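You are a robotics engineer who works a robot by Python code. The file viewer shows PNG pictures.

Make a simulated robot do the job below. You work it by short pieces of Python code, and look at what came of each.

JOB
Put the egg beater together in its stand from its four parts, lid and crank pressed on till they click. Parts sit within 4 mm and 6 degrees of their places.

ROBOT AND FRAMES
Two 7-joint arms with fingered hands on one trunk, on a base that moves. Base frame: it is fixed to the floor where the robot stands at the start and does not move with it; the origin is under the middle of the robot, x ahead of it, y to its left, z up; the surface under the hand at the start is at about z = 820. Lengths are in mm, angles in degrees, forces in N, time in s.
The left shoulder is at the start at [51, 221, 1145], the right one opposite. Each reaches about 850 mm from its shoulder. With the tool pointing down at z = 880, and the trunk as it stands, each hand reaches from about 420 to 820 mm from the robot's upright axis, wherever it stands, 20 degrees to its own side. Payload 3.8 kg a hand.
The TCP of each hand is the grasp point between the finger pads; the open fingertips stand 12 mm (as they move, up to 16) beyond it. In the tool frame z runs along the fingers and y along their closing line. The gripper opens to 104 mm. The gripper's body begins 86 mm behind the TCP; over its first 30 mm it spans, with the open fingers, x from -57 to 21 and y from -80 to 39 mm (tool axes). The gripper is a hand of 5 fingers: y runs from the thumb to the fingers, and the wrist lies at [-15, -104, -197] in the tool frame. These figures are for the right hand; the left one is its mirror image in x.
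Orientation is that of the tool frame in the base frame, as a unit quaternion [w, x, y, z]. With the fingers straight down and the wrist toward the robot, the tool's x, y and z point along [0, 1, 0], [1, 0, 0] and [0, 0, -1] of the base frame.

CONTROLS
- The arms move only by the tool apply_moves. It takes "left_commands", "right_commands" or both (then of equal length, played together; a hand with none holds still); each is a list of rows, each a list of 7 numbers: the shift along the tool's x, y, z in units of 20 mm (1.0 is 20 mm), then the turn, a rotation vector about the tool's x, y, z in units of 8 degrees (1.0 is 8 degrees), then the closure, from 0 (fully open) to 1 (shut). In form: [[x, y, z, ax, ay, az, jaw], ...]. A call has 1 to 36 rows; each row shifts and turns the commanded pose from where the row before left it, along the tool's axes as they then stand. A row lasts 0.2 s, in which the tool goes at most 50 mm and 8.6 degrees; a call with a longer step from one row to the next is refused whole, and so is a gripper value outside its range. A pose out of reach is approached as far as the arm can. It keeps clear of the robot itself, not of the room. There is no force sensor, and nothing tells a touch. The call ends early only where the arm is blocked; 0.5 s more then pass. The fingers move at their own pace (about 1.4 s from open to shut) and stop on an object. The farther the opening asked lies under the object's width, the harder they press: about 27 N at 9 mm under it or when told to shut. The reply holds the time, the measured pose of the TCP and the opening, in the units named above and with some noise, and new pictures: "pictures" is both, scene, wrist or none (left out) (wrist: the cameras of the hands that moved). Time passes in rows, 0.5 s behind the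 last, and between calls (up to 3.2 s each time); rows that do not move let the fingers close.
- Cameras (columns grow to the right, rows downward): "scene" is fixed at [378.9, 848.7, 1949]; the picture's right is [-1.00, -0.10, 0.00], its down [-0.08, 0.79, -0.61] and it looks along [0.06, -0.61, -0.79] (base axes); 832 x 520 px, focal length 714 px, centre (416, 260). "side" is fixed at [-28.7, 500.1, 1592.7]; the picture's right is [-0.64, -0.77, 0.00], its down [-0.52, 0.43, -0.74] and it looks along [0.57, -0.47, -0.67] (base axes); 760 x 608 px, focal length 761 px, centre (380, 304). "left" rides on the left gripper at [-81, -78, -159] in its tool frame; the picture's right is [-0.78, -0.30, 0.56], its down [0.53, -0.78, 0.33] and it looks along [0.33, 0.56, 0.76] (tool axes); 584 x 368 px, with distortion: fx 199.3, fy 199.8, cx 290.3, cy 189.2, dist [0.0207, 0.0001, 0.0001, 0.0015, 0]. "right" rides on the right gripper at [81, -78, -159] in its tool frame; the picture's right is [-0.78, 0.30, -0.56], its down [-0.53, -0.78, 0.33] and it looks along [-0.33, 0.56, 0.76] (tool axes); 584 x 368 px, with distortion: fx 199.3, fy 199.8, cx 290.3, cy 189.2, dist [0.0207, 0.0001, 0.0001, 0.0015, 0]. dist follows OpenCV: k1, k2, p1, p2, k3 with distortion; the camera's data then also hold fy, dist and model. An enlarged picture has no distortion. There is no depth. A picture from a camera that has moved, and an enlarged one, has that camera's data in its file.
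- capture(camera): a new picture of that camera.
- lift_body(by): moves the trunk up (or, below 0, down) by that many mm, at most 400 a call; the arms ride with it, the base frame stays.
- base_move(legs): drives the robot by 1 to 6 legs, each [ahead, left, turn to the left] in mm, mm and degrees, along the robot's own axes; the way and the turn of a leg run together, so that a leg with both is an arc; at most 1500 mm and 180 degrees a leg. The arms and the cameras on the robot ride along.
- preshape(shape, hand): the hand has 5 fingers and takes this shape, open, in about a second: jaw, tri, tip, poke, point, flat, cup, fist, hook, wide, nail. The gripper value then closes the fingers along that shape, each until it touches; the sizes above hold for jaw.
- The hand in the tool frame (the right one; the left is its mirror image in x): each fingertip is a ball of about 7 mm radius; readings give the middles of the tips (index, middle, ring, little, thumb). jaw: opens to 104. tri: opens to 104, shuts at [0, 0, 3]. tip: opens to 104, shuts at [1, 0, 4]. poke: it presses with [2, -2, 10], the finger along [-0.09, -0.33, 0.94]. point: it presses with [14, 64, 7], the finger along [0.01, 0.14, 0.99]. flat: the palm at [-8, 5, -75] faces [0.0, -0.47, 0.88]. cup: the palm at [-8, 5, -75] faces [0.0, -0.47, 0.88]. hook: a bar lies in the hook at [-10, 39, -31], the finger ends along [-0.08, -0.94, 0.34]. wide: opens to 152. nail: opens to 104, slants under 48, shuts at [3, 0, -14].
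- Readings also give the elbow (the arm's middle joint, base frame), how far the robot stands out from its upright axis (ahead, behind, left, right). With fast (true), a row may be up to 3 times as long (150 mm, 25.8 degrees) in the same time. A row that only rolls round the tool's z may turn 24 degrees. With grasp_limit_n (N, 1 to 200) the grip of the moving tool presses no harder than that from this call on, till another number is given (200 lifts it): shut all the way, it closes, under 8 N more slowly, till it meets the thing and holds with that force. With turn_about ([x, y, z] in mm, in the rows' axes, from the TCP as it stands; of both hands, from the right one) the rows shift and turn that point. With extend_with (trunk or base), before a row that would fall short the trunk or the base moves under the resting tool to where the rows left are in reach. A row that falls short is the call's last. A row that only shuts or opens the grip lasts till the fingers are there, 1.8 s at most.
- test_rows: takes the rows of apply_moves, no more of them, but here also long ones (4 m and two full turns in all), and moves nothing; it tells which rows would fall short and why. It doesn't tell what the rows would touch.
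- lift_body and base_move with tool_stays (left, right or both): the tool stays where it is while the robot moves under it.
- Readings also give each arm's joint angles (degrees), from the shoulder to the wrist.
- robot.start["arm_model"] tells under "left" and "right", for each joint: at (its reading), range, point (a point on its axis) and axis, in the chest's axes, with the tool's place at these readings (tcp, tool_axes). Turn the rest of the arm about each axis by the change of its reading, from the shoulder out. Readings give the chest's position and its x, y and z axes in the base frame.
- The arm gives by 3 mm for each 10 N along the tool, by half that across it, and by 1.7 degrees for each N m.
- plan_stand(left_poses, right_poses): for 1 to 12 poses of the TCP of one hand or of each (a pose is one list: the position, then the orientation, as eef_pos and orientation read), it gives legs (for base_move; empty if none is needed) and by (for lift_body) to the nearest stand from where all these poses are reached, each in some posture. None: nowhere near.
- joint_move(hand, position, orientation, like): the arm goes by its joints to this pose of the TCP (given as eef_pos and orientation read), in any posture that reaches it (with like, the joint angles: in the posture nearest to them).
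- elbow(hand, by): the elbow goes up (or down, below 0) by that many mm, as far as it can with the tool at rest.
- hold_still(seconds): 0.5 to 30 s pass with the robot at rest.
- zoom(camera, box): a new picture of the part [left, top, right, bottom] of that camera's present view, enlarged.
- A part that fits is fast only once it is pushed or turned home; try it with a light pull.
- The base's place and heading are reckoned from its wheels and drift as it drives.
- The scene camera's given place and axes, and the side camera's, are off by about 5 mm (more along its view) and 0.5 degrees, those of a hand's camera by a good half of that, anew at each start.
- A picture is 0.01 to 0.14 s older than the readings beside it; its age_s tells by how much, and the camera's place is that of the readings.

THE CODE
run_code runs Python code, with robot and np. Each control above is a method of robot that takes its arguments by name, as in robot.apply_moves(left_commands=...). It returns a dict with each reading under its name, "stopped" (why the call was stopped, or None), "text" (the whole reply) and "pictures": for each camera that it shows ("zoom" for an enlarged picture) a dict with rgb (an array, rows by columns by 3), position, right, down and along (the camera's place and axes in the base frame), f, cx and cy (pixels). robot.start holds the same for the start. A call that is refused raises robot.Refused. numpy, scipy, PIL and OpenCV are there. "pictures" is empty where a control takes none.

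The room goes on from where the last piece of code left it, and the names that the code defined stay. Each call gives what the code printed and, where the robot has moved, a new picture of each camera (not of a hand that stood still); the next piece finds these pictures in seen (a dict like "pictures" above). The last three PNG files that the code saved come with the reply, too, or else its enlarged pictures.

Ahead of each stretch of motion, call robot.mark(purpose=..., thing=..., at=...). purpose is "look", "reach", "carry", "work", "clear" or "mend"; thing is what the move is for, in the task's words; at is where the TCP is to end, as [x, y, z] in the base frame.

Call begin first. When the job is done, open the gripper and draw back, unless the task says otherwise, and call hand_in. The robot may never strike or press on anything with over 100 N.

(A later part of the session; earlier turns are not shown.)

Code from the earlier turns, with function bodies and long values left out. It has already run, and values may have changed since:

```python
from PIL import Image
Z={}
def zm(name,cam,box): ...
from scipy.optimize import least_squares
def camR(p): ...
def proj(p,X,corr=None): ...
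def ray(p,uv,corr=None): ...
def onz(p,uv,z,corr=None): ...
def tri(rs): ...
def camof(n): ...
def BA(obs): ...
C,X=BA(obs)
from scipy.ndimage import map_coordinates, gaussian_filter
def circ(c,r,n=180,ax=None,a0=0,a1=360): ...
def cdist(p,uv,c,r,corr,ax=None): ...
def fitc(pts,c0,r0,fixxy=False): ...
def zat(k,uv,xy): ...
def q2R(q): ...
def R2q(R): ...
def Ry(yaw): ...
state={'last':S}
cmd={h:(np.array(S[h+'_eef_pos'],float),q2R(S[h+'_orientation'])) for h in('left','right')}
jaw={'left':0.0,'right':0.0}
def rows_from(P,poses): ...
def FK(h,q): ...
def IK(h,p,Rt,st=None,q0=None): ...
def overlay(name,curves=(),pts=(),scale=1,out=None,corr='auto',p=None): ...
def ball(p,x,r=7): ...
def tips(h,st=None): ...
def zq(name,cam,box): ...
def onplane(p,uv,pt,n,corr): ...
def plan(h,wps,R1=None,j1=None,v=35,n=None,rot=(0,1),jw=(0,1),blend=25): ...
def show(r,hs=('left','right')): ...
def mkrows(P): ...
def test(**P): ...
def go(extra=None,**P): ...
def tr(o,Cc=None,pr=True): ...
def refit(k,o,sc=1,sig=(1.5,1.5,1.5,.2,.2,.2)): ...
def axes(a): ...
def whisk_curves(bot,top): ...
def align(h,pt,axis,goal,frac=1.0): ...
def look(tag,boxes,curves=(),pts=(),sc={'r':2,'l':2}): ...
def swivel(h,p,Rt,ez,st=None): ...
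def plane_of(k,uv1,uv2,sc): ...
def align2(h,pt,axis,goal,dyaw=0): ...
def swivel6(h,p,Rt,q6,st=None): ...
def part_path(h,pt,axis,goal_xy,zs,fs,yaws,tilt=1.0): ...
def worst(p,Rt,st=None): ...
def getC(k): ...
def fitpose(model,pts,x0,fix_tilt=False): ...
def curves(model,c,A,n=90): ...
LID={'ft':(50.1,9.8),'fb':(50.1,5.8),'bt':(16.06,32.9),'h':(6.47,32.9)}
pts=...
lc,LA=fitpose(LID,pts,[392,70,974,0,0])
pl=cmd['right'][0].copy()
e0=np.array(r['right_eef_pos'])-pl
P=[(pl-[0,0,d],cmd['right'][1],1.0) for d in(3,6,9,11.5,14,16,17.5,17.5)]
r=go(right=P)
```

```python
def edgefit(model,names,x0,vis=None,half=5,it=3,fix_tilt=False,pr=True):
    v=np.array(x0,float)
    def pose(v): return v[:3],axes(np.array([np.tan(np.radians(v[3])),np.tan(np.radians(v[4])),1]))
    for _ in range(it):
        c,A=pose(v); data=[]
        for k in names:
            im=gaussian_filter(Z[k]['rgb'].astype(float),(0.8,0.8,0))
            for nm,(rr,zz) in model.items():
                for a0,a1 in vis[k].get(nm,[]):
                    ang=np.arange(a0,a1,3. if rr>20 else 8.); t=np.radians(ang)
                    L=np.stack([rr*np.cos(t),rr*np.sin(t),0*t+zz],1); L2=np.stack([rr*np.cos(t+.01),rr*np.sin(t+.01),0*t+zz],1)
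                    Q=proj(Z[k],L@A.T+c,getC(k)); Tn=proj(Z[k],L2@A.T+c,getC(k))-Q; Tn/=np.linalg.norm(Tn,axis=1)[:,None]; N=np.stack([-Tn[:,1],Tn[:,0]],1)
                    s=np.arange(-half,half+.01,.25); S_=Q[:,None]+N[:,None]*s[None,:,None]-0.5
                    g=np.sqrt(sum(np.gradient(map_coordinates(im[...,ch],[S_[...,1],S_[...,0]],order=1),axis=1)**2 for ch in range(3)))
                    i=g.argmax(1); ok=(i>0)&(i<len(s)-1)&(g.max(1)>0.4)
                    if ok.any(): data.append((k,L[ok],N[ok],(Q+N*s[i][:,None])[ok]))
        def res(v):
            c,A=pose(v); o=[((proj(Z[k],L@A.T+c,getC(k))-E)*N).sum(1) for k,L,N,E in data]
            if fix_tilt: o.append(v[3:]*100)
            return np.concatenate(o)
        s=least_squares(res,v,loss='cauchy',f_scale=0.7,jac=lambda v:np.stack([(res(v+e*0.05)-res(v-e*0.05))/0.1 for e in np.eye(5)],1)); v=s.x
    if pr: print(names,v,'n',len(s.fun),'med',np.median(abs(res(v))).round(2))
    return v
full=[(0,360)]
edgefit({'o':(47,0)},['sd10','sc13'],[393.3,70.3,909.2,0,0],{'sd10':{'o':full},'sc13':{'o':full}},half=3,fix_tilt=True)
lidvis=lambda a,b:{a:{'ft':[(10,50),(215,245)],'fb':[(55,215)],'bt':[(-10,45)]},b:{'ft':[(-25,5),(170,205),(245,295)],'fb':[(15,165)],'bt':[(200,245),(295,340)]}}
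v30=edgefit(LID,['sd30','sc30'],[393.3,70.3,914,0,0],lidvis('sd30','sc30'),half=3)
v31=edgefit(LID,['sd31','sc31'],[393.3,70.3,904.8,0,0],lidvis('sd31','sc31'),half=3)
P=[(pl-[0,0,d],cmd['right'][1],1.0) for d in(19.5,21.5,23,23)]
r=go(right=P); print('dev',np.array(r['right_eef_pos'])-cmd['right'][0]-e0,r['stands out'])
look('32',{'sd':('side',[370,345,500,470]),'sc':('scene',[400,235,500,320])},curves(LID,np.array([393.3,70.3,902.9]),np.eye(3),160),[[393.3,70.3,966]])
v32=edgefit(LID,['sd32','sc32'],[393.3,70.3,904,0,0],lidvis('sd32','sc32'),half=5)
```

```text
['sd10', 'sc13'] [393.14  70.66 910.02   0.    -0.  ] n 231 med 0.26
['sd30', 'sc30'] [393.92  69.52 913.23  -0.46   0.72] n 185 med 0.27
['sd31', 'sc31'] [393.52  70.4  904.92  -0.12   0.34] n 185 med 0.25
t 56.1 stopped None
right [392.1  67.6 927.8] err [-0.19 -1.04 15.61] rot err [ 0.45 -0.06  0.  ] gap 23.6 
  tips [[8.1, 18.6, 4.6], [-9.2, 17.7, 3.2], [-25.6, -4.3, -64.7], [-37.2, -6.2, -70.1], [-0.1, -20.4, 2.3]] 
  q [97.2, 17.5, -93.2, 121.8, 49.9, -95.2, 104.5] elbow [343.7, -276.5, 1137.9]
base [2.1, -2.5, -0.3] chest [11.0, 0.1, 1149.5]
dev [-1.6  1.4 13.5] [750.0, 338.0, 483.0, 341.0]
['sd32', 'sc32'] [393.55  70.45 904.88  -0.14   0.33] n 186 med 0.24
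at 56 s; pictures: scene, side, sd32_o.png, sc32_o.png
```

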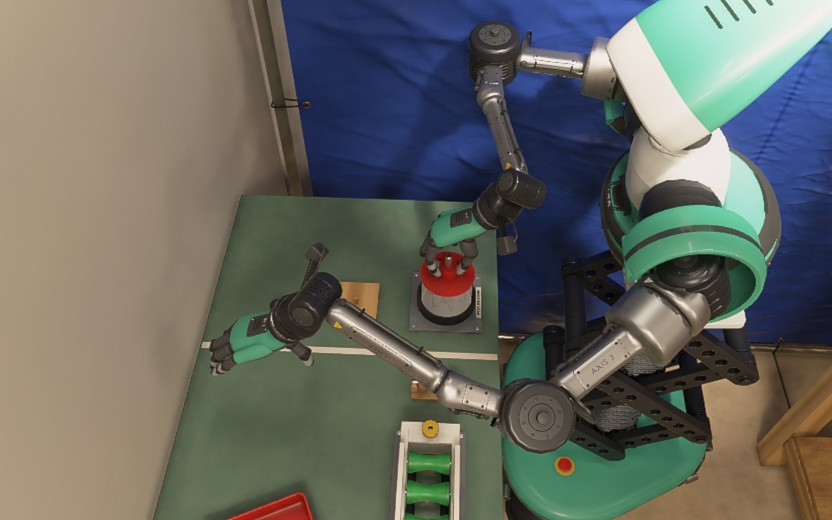

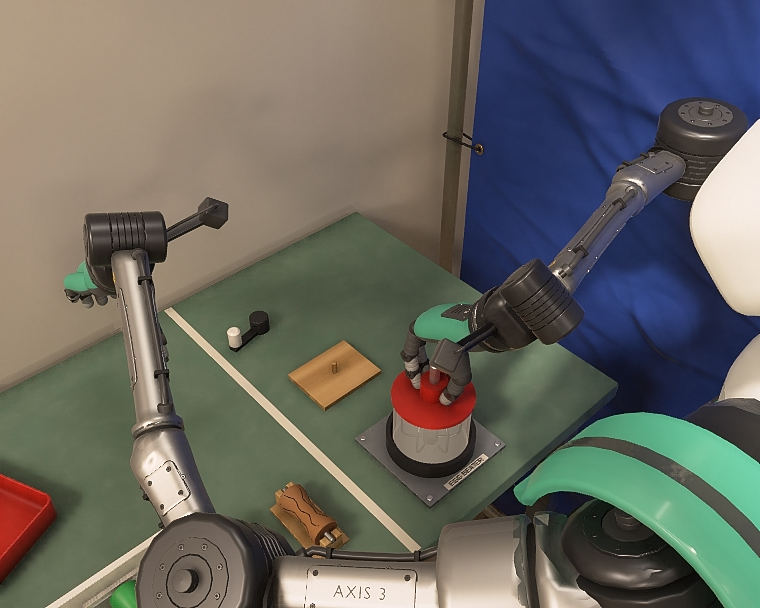

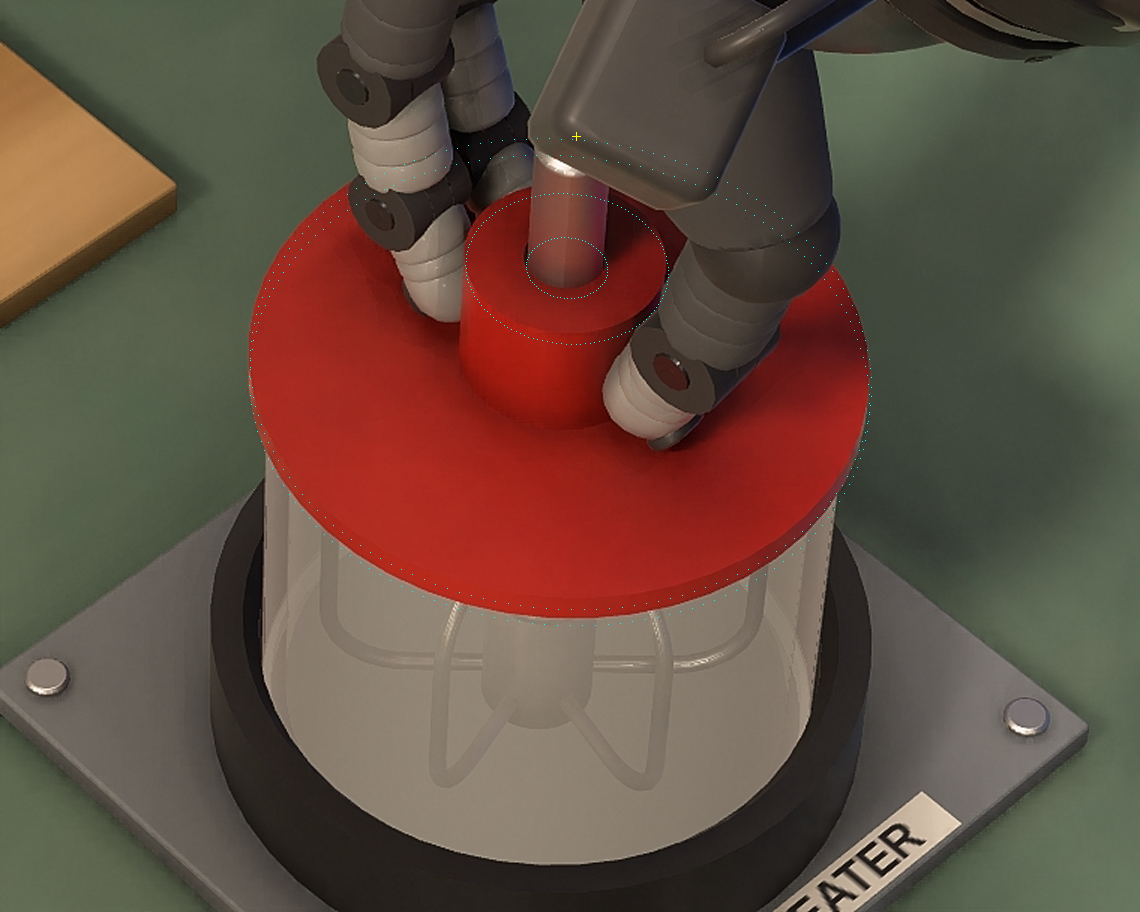

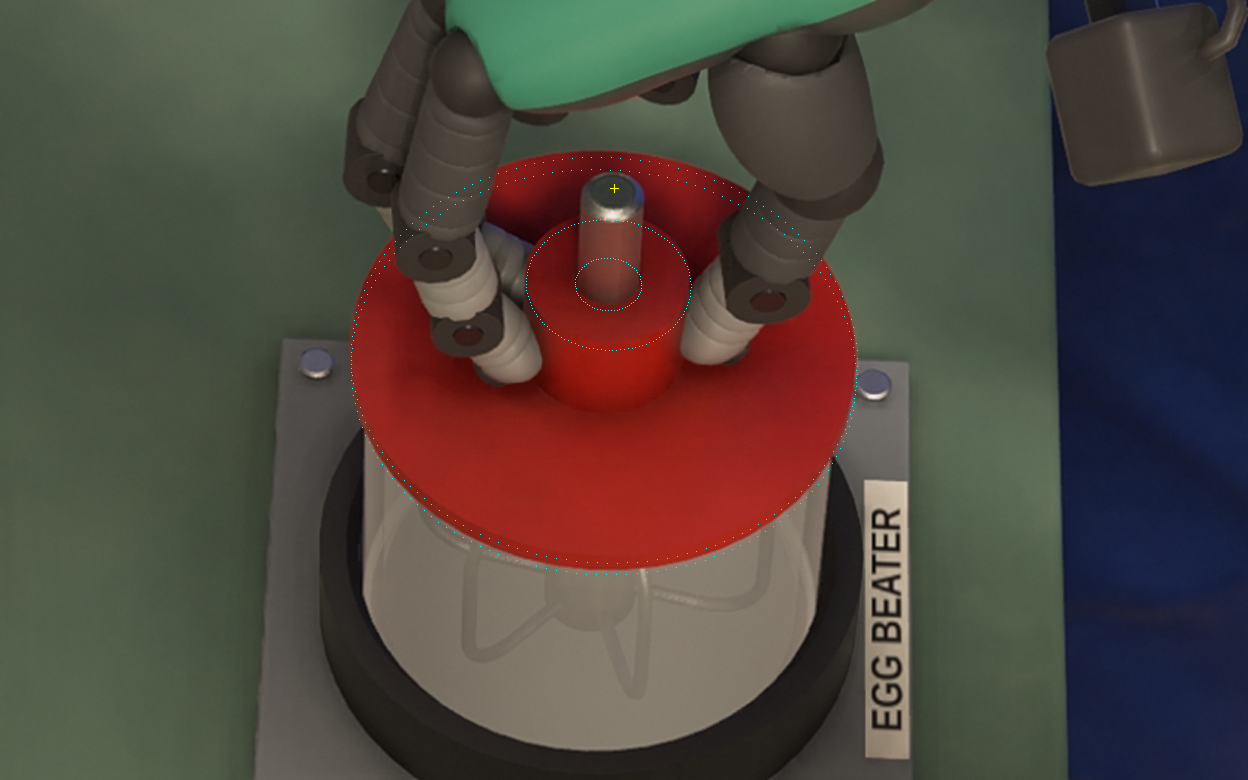

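```python
robot.mark(purpose='work',thing='light pull on the lid to check that it holds',at=[393,68,932])
P=[(pl-[0,0,d],cmd['right'][1],1.0) for d in(17,11,7.5,5)]
r=go(right=P); print('dev',np.array(r['right_eef_pos'])-cmd['right'][0]-e0,r['stands out'])
look('33',{'sd':('side',[370,345,500,470]),'sc':('scene',[400,235,500,320])},[],[[393.3,70.3,966]])
v33=edgefit(LID,['sd33','sc33'],[393.3,70.3,908,0,0],lidvis('sd33','sc33'),half=9,it=5)
d=np.abs(Z['sd33']['rgb'].astype(int)-Z['sd32']['rgb'].astype(int)).sum(2)
Image.fromarray(np.clip(d*4,0,255).astype(np.uint8)).save('diff.png')
```

```text
t 57.2 stopped None
right [392.9  67.3 930.7] err [ 0.61 -1.34  0.51] rot err [-0.11 -0.14 -0.17] gap 23.4 
  tips [[8.1, 18.6, 4.6], [-9.6, 18.5, 4.6], [-25.6, -4.3, -64.7], [-37.2, -6.2, -70.1], [-0.1, -20.4, 2.3]] 
  q [97.6, 17.2, -92.6, 122.0, 50.5, -96.2, 104.2] elbow [341.1, -277.1, 1140.1]
base [2.1, -2.5, -0.3] chest [13.0, 1.2, 1150.0]
dev [-0.8  1.1 -1.6] [752.0, 338.0, 484.0, 339.0]
['sd33', 'sc33'] [393.78  70.62 907.71   0.25   0.02] n 186 med 0.25
at 57 s; pictures: scene, right, side, sd33_o.png, sc33_o.png, diff.png
```

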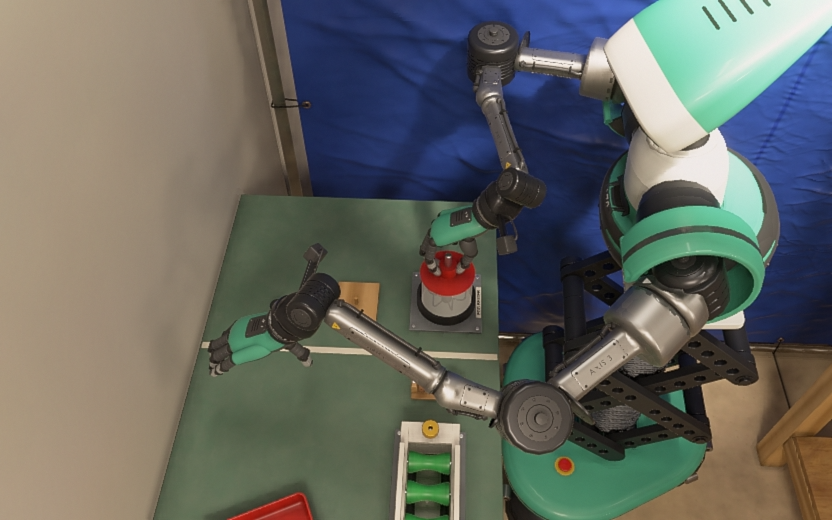

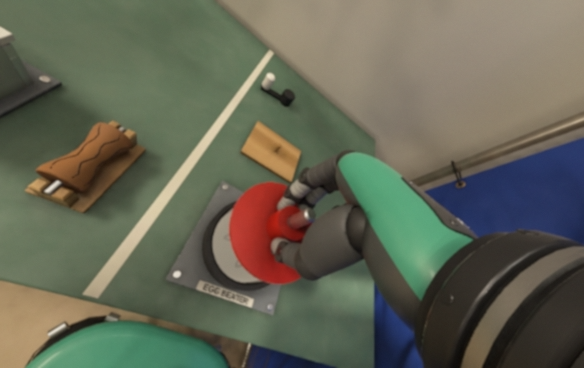

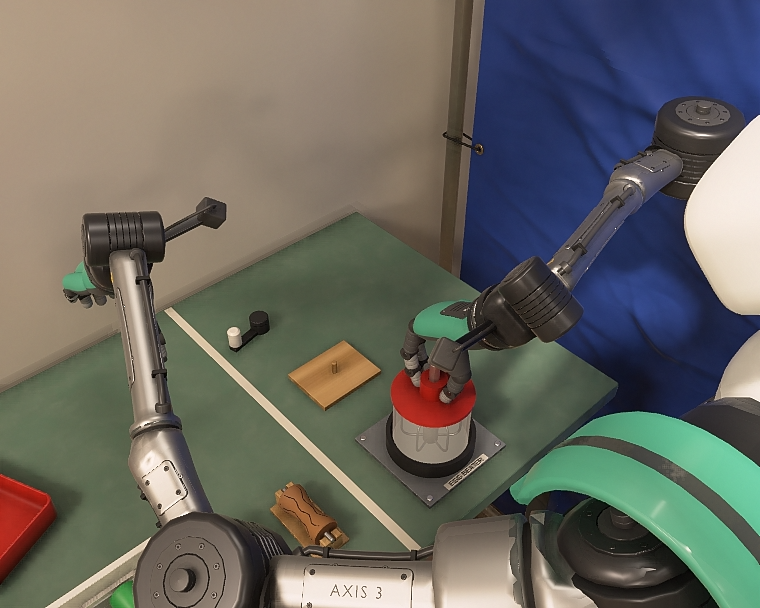

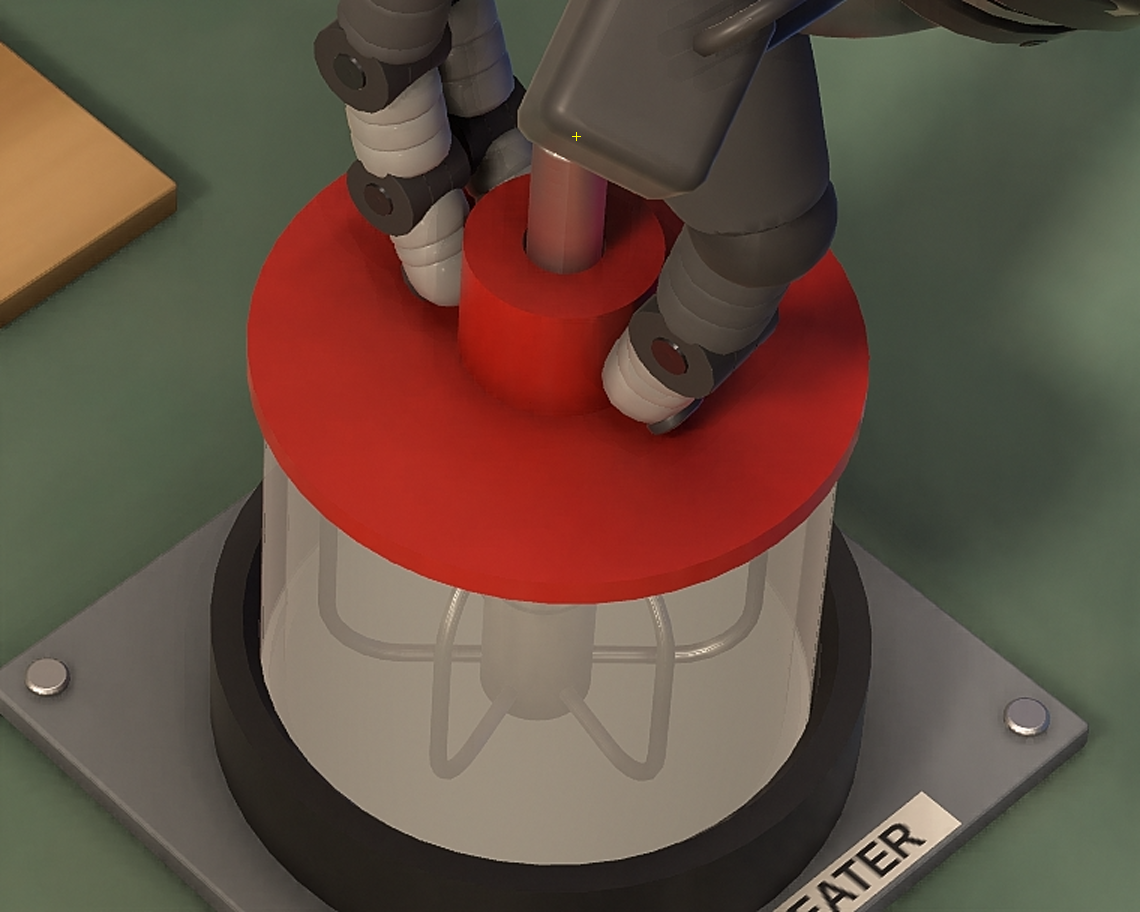

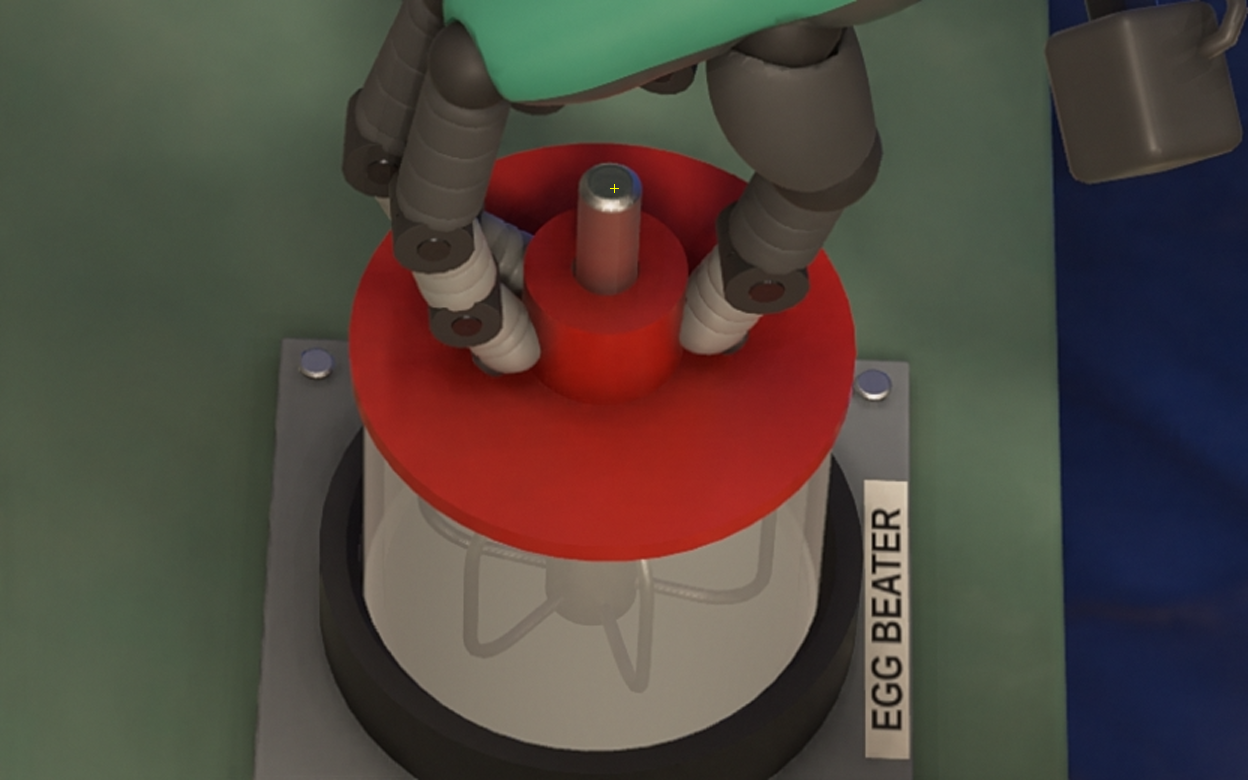

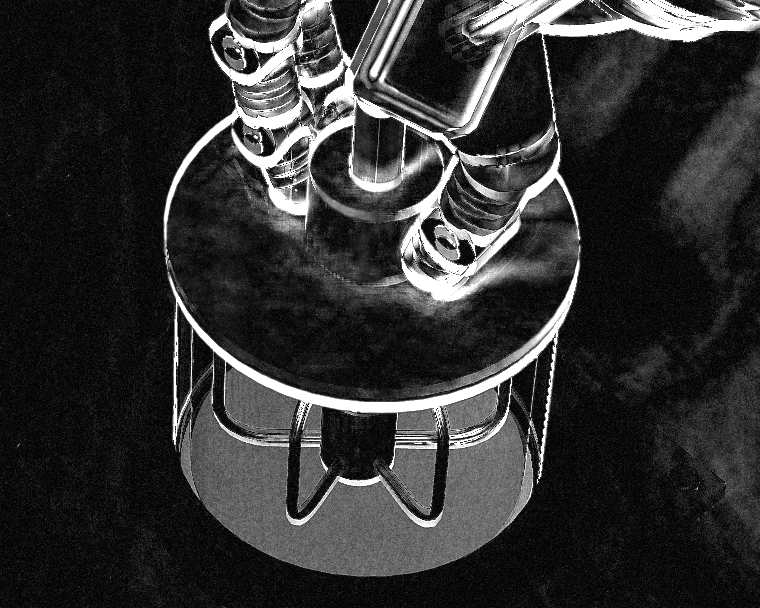

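```python
robot.mark(purpose='clear',thing='lid',at=[392,68,1010])
Rl=cmd['right'][1]
P=[(pl-[0,0,7.2],Rl,1.0),(pl-[0,0,8.8],Rl,1.0),(pl-[0,0,8.8],Rl,0.45)]
r=go(right=P)
P=plan('right',[[394,68.5,1010]],v=26)
if test(right=P): r=go(right=P)
print(r['stands out'])
cp=np.array(r['chest position']); cR=np.array(r['chest axes']).T
qa=np.array(r['right_joint angles'])
for tgt in([590,-140,1000],[600,-150,1040]):
    qb,er,el=swivel('right',np.array(tgt,float),Ry(0),985); print(tgt,np.round(qb),er,el)
    for t in np.linspace(0,1,11):
        a_,b_,pp=FK('right',qa+(qb-qa)*t); print('  ',round(t,1),cR@a_+cp,'elbow',cR@pp[3]+cp,'tool z',(cR@b_)[:,2])
```

```text
t 59.2 stopped None
right [391.9  67.1 928.9] err [-0.39 -1.54  2.51] rot err [-0.11 -0.14 -0.17] gap 56.7 
  tips [[9.8, 34.4, 3.9], [-8.3, 35.9, 4.2], [-25.0, -6.9, -56.4], [-37.4, -9.4, -61.8], [-0.6, -36.2, 3.2]] 
  q [97.3, 17.2, -92.9, 122.0, 50.1, -96.1, 104.4] elbow [338.2, -276.7, 1138.3]
base [2.1, -2.5, -0.3] chest [12.9, 1.1, 1150.1]
TEST every row is in reach
t 61.2 stopped None
right [ 393.5   67.5 1010.7] err [-0.5 -1.   0.7] rot err [-0.11 -0.14 -0.17] gap 56.7 
  tips [[9.8, 34.4, 3.9], [-8.3, 35.9, 4.2], [-24.2, -7.1, -54.7], [-37.4, -9.4, -61.8], [-0.6, -36.2, 3.2]] 
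  q [103.8, 17.2, -83.7, 120.7, 60.8, -100.6, 100.0] elbow [337.7, -278.2, 1177.5]
base [2.1, -2.5, -0.3] chest [11.8, 0.6, 1150.9]
[752.0, 338.0, 484.0, 340.0]
[590, -140, 1000] [  58.   19.  -26.  101.   23. -103.   29.] 1.3196682201089468e-05 [ 282.72 -304.03  985.  ]
   0.0 [ 393.95   66.94 1009.85] elbow [ 337.68 -278.09 1176.91] tool z [ 0.02  0.03 -1.  ]
   0.1 [ 409.45   74.8  1026.78] elbow [ 338.87 -279.59 1156.87] tool z [ 0.03  0.07 -1.  ]
   0.2 [ 428.13   76.08 1042.26] elbow [ 338.59 -281.37 1136.77] tool z [ 0.04  0.1  -0.99]
   0.3 [ 449.57   70.59 1055.04] elbow [ 336.84 -283.41 1116.69] tool z [ 0.06  0.12 -0.99]
   0.4 [ 473.05   58.27 1063.99] elbow [ 333.59 -285.72 1096.73] tool z [ 0.07  0.13 -0.99]
   0.5 [ 497.58   39.28 1068.12] elbow [ 328.84 -288.26 1076.98] tool z [ 0.08  0.13 -0.99]
   0.6 [ 521.98   13.9  1066.67] elbow [ 322.6  -291.04 1057.53] tool z [ 0.09  0.12 -0.99]
   0.7 [ 544.87  -17.4  1059.13] elbow [ 314.85 -294.02 1038.5 ] tool z [ 0.08  0.11 -0.99]
   0.8 [ 564.79  -54.01 1045.34] elbow [ 305.61 -297.2  1019.99] tool z [ 0.07  0.08 -0.99]
   0.9 [ 580.3   -95.17 1025.46] elbow [ 294.89 -300.54 1002.12] tool z [ 0.04  0.04 -1.  ]
   1.0 [ 590. -140. 1000.] elbow [ 282.72 -304.03  985.  ] tool z [-0.  0. -1.]
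[600, -150, 1040] [  59.    5.  -13.   97.    8. -110.   14.] 5.406405134785025e-05 [ 296.77 -237.47  985.  ]
   0.0 [ 393.95   66.94 1009.85] elbow [ 337.68 -278.09 1176.91] tool z [ 0.02  0.03 -1.  ]
   0.1 [ 410.12   83.39 1039.6 ] elbow [ 340.2  -272.4  1158.27] tool z [ 0.07  0.07 -1.  ]
   0.2 [ 429.57   90.63 1068.65] elbow [ 341.31 -267.13 1139.31] tool z [ 0.11  0.11 -0.99]
   0.3 [ 452.34   88.16 1094.75] elbow [ 341.01 -262.26 1120.11] tool z [ 0.15  0.13 -0.98]
   0.4 [ 477.93   75.92 1115.55] elbow [ 339.27 -257.79 1100.71] tool z [ 0.18  0.15 -0.97]
   0.5 [ 505.27   54.32 1128.85] elbow [ 336.06 -253.69 1081.2 ] tool z [ 0.2   0.15 -0.97]
   0.6 [ 532.74   24.24 1132.8 ] elbow [ 331.34 -249.92 1061.66] tool z [ 0.21  0.13 -0.97]
   0.7 [ 558.28  -13.01 1126.08] elbow [ 325.09 -246.47 1042.16] tool z [ 0.19  0.11 -0.98]
   0.8 [ 579.58  -55.76 1108.1 ] elbow [ 317.27 -243.27 1022.81] tool z [ 0.15  0.08 -0.99]
   0.9 [ 594.23 -102.11 1079.06] elbow [ 307.84 -240.29 1003.71] tool z [ 0.09  0.04 -1.  ]
   1.0 [ 600. -150. 1040.] elbow [ 296.77 -237.47  985.  ] tool z [-0.  0. -1.]
at 61 s; pictures: scene, right, side
```

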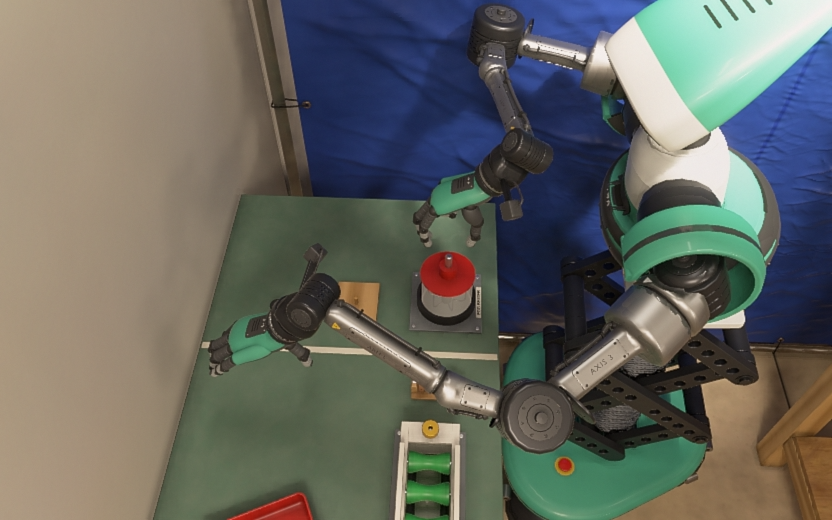

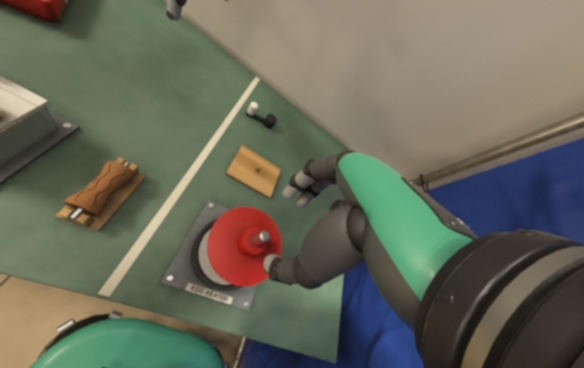

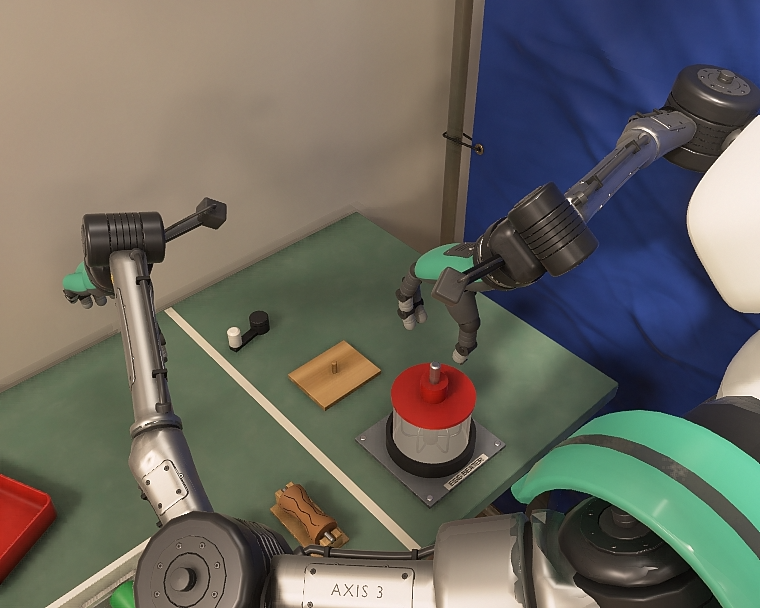

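```python
look('34',{'sd':('side',[370,345,500,470]),'sc':('scene',[400,235,500,320])},[],[[393.3,70.3,966]])
v34=edgefit(LID,['sd34','sc34'],[393.3,70.3,905,0,0],{'sd34':{'ft':[(-130,50)],'fb':[(55,215)]},'sc34':{'ft':[(170,365)],'fb':[(15,165)]}},half=4)
PR=plan('right',[[610,70,1010],[700,15,1005],[738,-85,1000]],Ry(-15),v=38,rot=(0.1,0.7),blend=60)
for p_,R_,_ in PR: print(np.round(p_),worst(p_,R_))
test(right=PR)
```

```text
['sd34', 'sc34'] [393.22  70.61 904.95   0.02   0.27] n 226 med 0.23
[ 401.   69. 1010.] [ 334. -280. 1200.]
[ 419.   69. 1010.] [ 334. -281. 1200.]
[ 447.   69. 1010.] [ 334. -280. 1200.]
[ 482.   69. 1010.] [ 335. -273. 1200.]
[ 517.   69. 1010.] [ 337. -262. 1200.]
[ 552.   70. 1010.] [ 339. -248. 1200.]
[ 587.   67. 1010.] [ 340. -231. 1200.]
[ 621.   59. 1009.] [ 344. -217. 1170.]
[ 653.   44. 1008.] [ 344. -204. 1170.]
[ 681.   23. 1006.] [ 343. -195. 1170.]
[ 703.   -4. 1004.] [ 343. -197. 1170.]
[ 719.  -35. 1002.] [ 344. -208. 1170.]
[ 729.  -62. 1001.] [ 344. -220. 1170.]
[ 735.  -78. 1000.] [ 344. -225. 1170.]
[ 738.  -85. 1000.] [ 344. -227. 1170.]
TEST every row is in reach
at 61 s; pictures: scene, side, sd34_o.png, sc34_o.png
```

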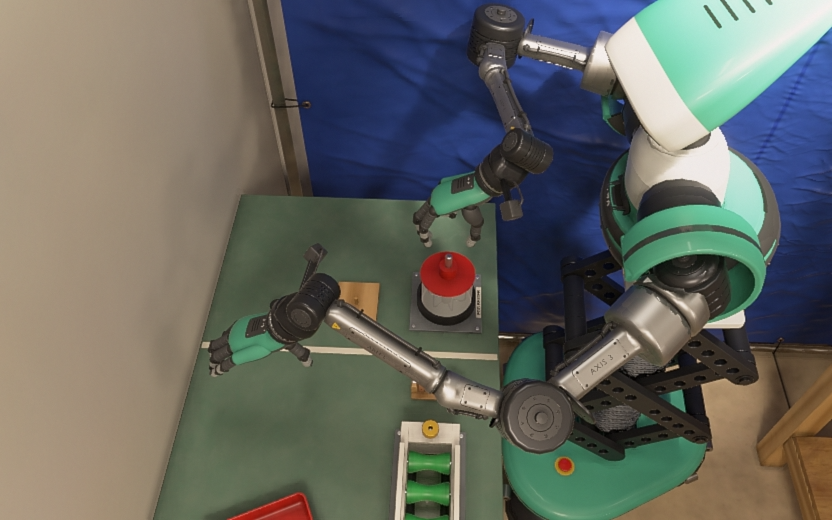

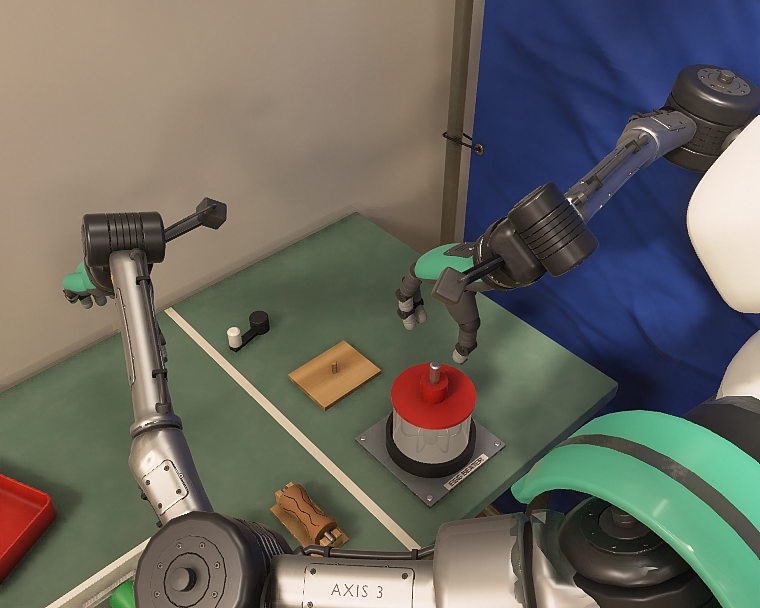

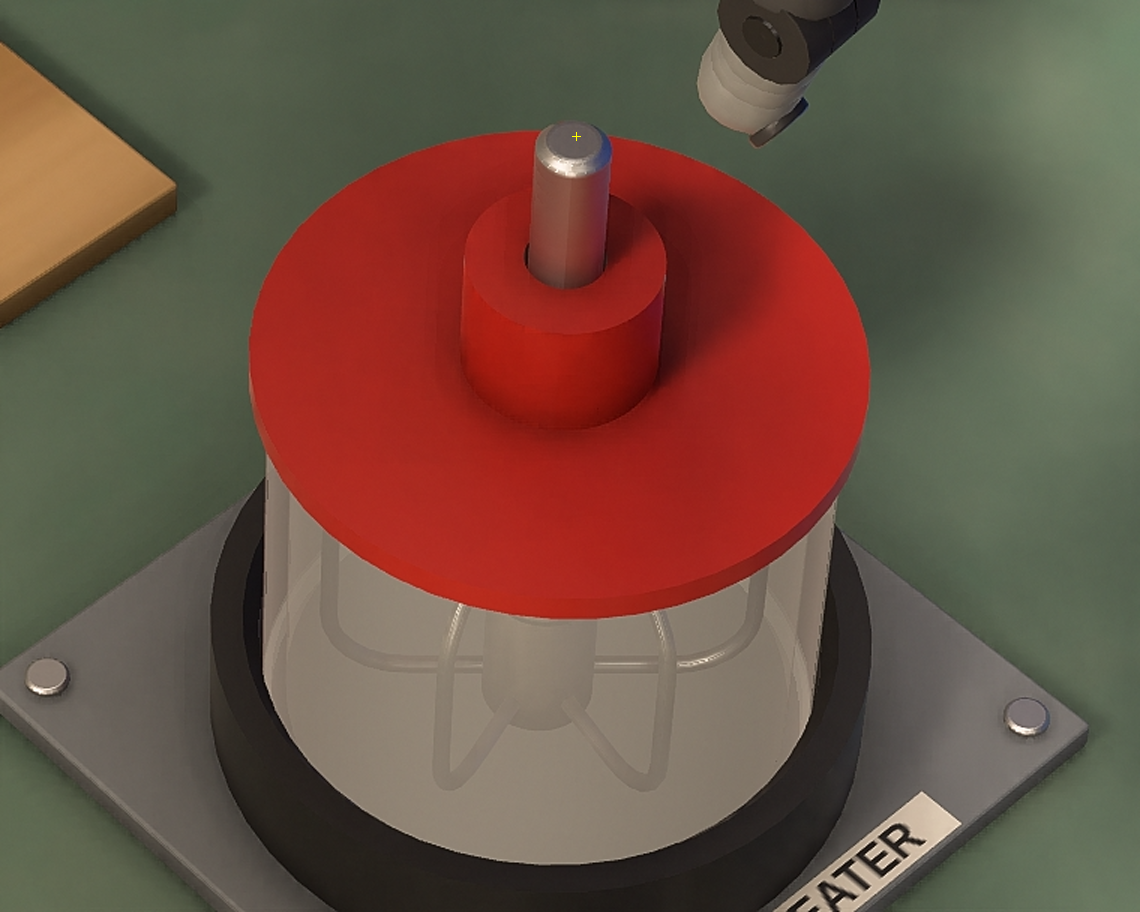

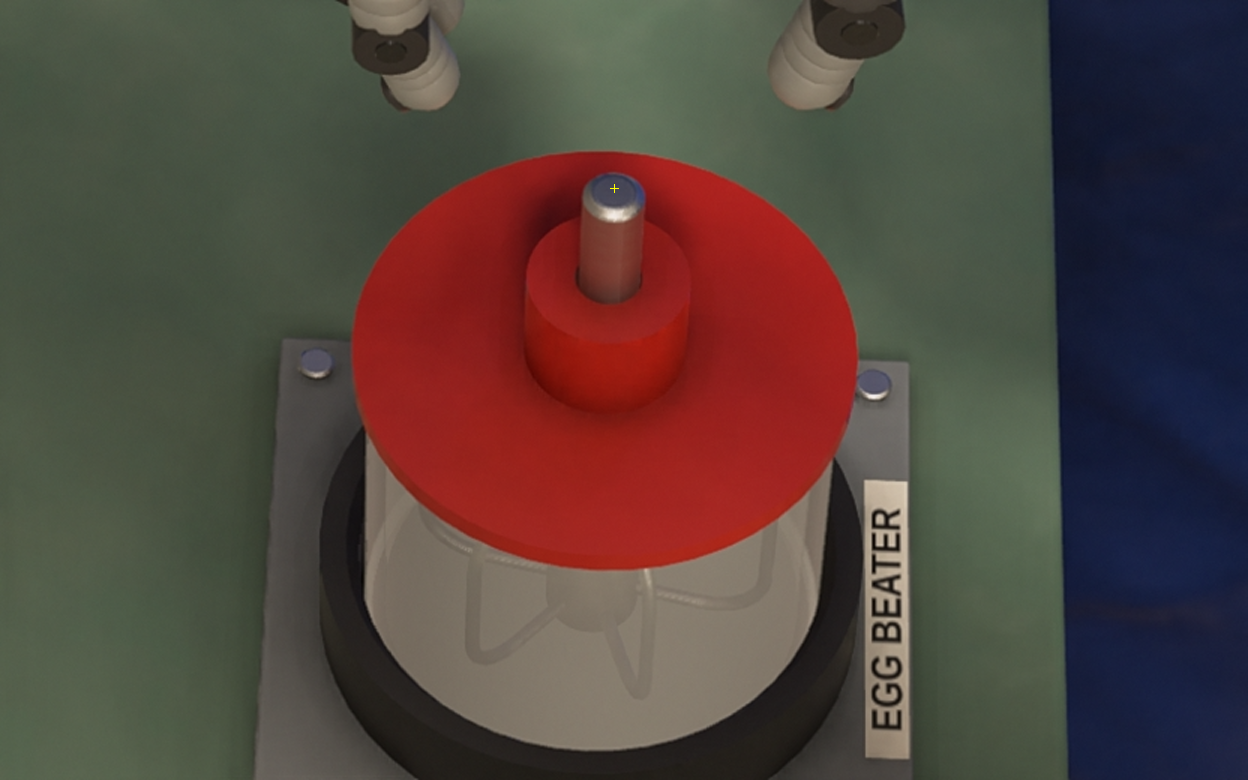

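```python
X['top']=tr({'sd34':(573,140,1.5),'sc34':(614,190,1.5)})
robot.mark(purpose='clear',thing='lid',at=[735,-110,1000])
PR=plan('right',[[590,54,1010],[690,0,1005],[735,-110,1000]],Ry(-15),v=38,rot=(0.05,0.6),blend=60)
W=[worst(p_,R_) for p_,R_,_ in PR]; print([w[1] for w in W]); assert min(w[1] for w in W)>-284
if test(right=PR):
    r=go(right=PR); print(r['stands out'])
    robot.mark(purpose='reach',thing='crank',at=[708,119,836])
    r=robot.preshape(shape='tri',hand='left'); state['last']=r; show(r,['left'])
    jaw['left']=0.0
    P=plan('left',[[706,130,915],[708,119,900],[708,119,868]],Ry(15),j1=0.5,v=30,rot=(0,0.85),blend=20)
    if test(left=P):
        r=go(left=P)
        T=tips('left')[[0,1,4]]; print(T)
        zq('l35','left',[240,160,390,310]); zq('sd35','side',[200,255,310,365]); zq('sc35','scene',[225,260,335,345])
        for k in('l35','sd35','sc35'): overlay(k,[ball(Z[k],t) for t in T]+[circ([708.6,119.4,839.5],14,60)],[X['hub'],X['knob']],scale=2 if k=='l35' else 1.3)
```

```text
[393.26  70.85 965.8 ] miss [0.22, 0.22]
[np.float64(-280.0), np.float64(-283.0), np.float64(-281.0), np.float64(-276.0), np.float64(-268.0), np.float64(-256.0), np.float64(-245.0), np.float64(-234.0), np.float64(-225.0), np.float64(-223.0), np.float64(-228.0), np.float64(-239.0), np.float64(-248.0), np.float64(-253.0), np.float64(-254.0)]
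TEST every row is in reach
t 64.6 stopped None
right [ 736.3 -110.7 1001.8] err [ 1.3 -0.7  1.8] rot err [-0.21  0.27 -0.11] gap 56.7 
  tips [[9.8, 34.4, 3.9], [-8.3, 35.9, 4.2], [-24.2, -7.1, -54.7], [-37.4, -9.4, -61.8], [-0.6, -36.2, 3.2]] 
  q [101.8, 12.7, -85.7, 46.2, 60.5, -72.1, 51.6] elbow [342.1, -257.3, 1163.8]
base [2.1, -2.5, -0.3] chest [12.3, -0.9, 1149.4]
[800.0, 338.0, 484.0, 326.0]
t 65.5 stopped None
left [668.7 302.9 965.6] err [-1.3  2.9  0.6] rot err [-0.08  0.08 -0.08] gap 97.7 
  tips [[-8.6, 59.3, 3.2], [7.7, 58.8, 3.7], [25.2, -7.1, -52.1], [35.3, -9.3, -56.8], [0.0, -58.6, 1.3]] 
  q [73.0, 43.8, -46.3, 77.0, 52.1, -74.8, 21.4] elbow [261.0, 407.7, 1066.5]
base [2.1, -2.5, -0.3] chest [12.2, -0.9, 1149.4]
TEST every row is in reach
t 69.2 stopped None
left [707.7 121.6 871.3] err [-0.3  2.6  3.3] rot err [-0.09  0.07 -0.05] gap 51.2 
  tips [[-8.6, 31.6, 4.2], [8.9, 34.0, 3.6], [25.0, -7.5, -55.1], [35.8, -7.8, -62.5], [-0.3, -33.9, 3.2]] 
  q [73.7, 15.4, -58.0, 59.5, 28.4, -73.7, 52.1] elbow [318.3, 276.1, 1041.5]
base [2.1, -2.5, -0.3] chest [10.8, 0.2, 1151.4]
[[740.44 121.44 867.06]
 [738.25 138.97 867.64]
 [675.02 112.56 868.15]]
at 69 s; pictures: scene, right, left, side, l35_o.png, sd35_o.png, sc35_o.png
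```

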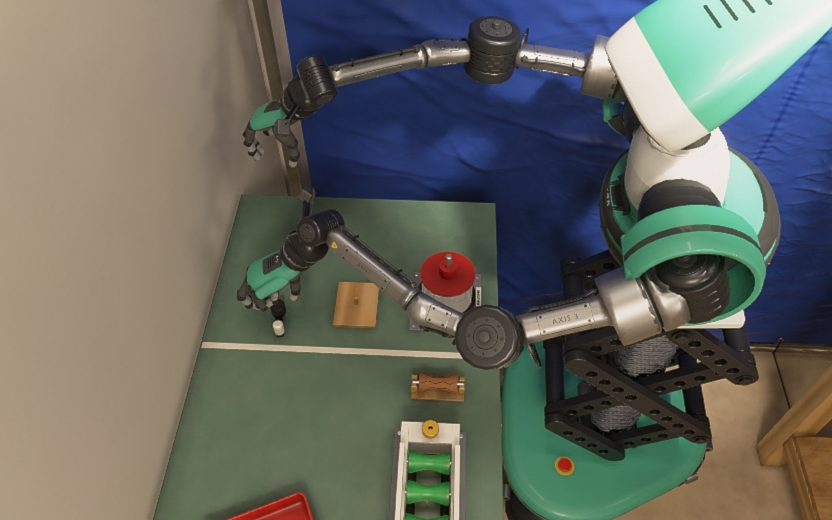

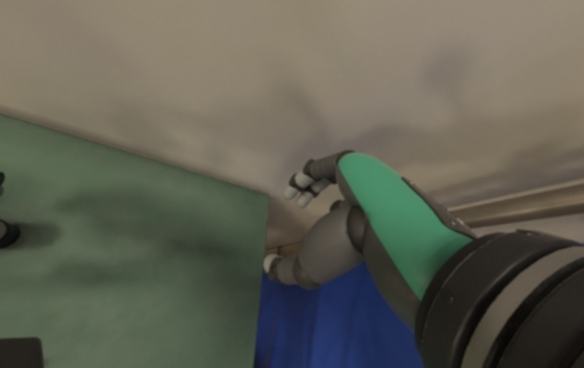

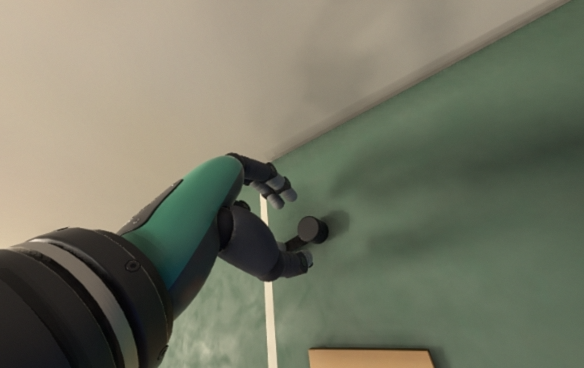

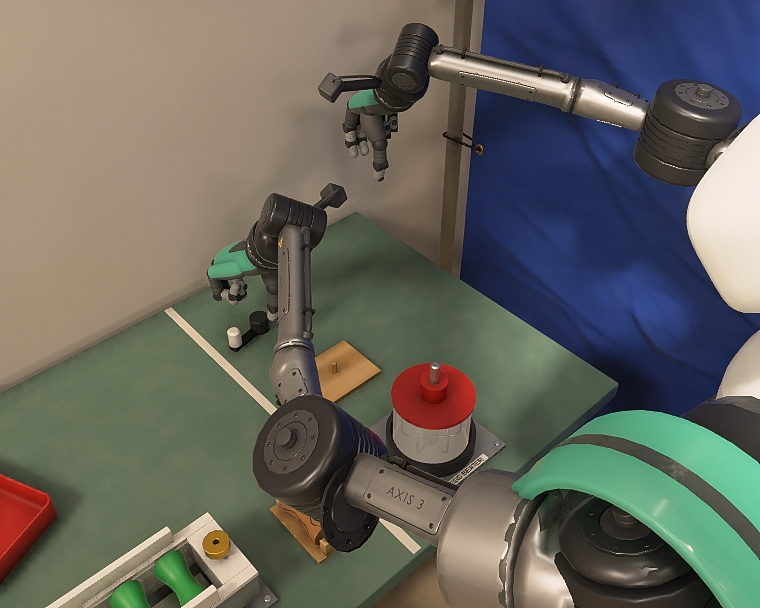

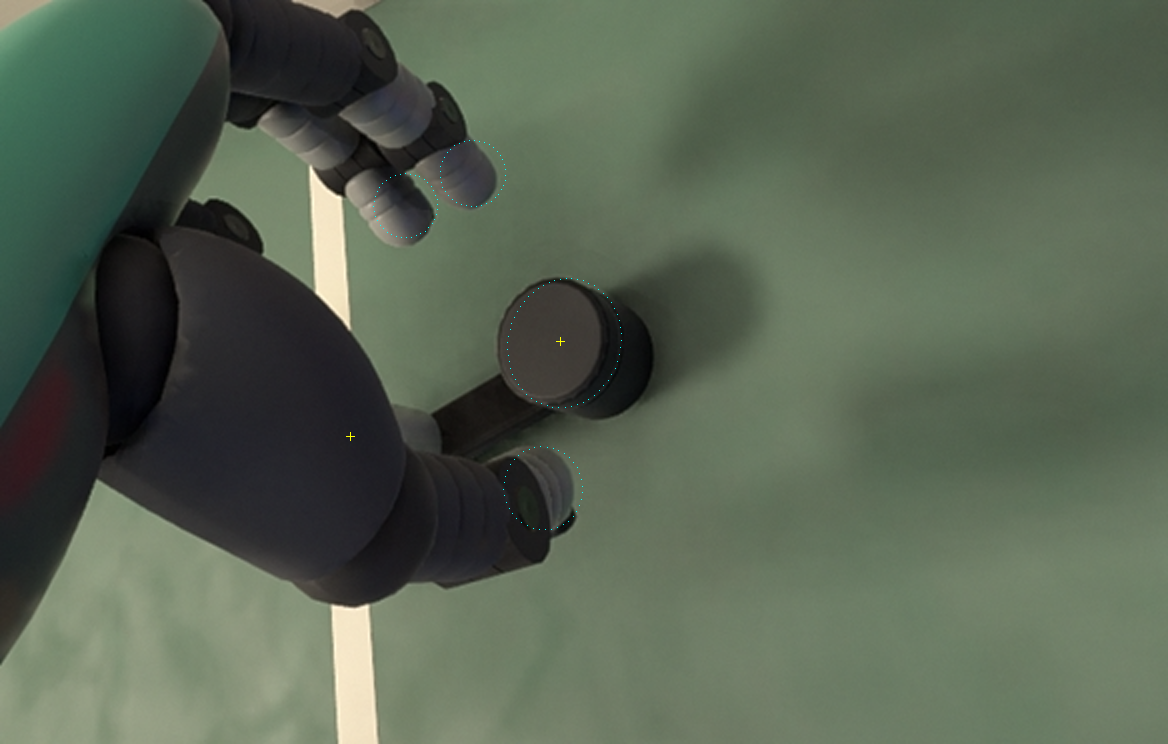

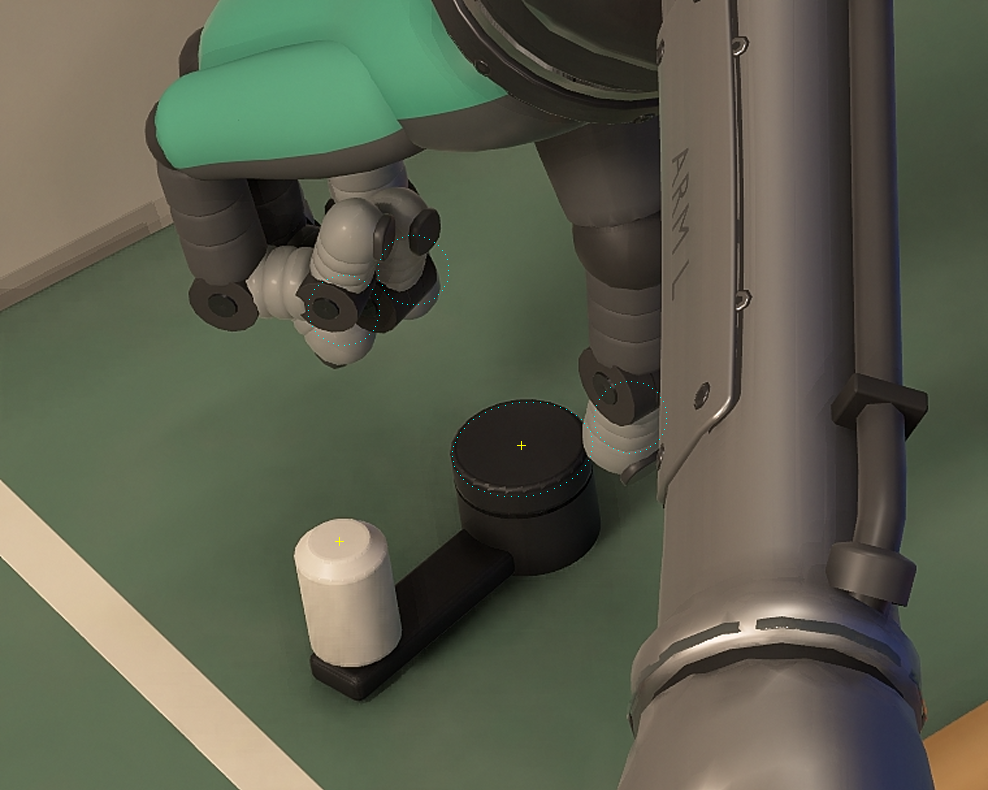

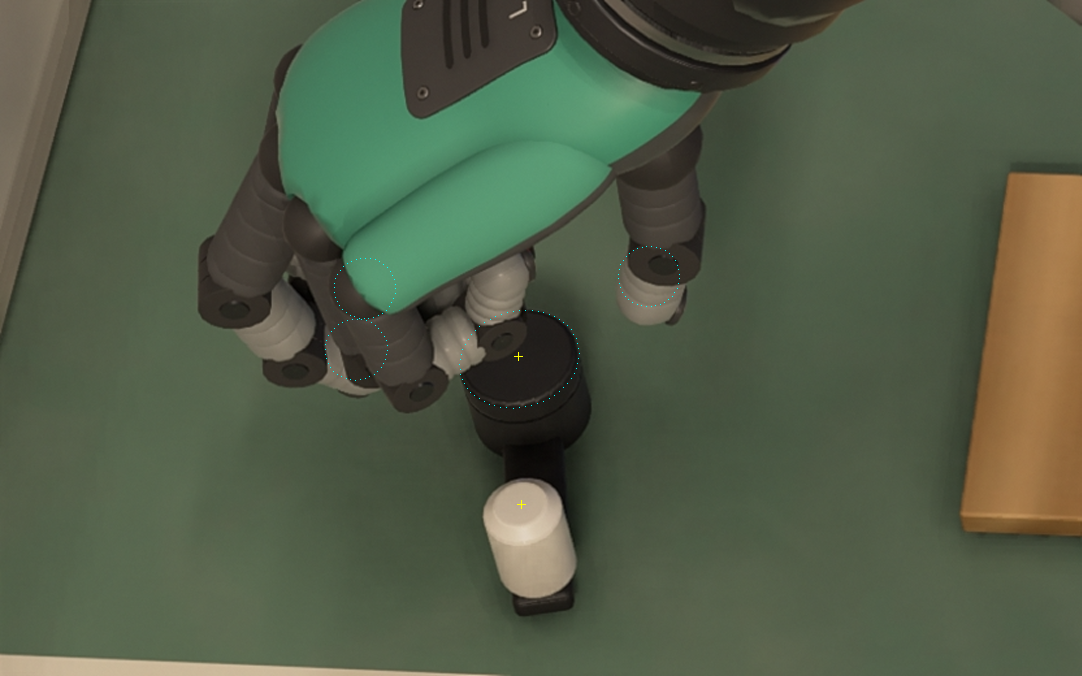

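```python
refit('l35',{'hub':(552,340)},2)
vt=tr({'sd35':(618,441,1.3),'sc35':(650,294,1.3),'l35':(537,484,2)})
vm=tr({'sd35':(345,336,1.3),'sc35':(357,368,1.3),'l35':(404,218,2)})
vi=tr({'sd35':(412,290,1.3),'l35':(468,179,2)})
print(np.array([vi,vm,vt])-T)
R_=cmd['left'][1]
for v in(vi,vm,vt,X['hub']): print(R_.T@(v-cmd['left'][0]))
for uv,nm in[((522,511),'groove front'),((525,574),'bottom front'),((522,497),'chamfer front')]:
    c_,d_=ray(Z['sd35'],np.array(uv)/1.3,C['side']); u=-d_[:2]/np.linalg.norm(d_[:2]); print(nm,zat('sd35',np.array(uv)/1.3,X['hub'][:2]+14*u))
```

```text
l35 corr [ 1.27  0.06 -0.13 -0.01  0.09 -0.02] res [0.12 0.01]
[675.65 114.82 863.07] miss [0.72, 0.88, 0.52]
[737.55 140.73 862.53] miss [0.85, 0.89, 0.51]
[740.28 122.86 863.06] miss [0.59, 0.59]
[[-0.16  1.42 -4.  ]
 [-0.69  1.76 -5.11]
 [ 0.63  2.26 -5.09]]
[-4.63 32.18  4.94]
[13.34 34.17  5.47]
[  4.33 -32.33   4.93]
[ 0.29  0.69 27.49]
groove front [696.96 127.44 835.55]
bottom front [697.51 128.53 818.18]
chamfer front [696.78 127.09 839.34]
at 69 s; pictures: none, as the robot has not moved
```

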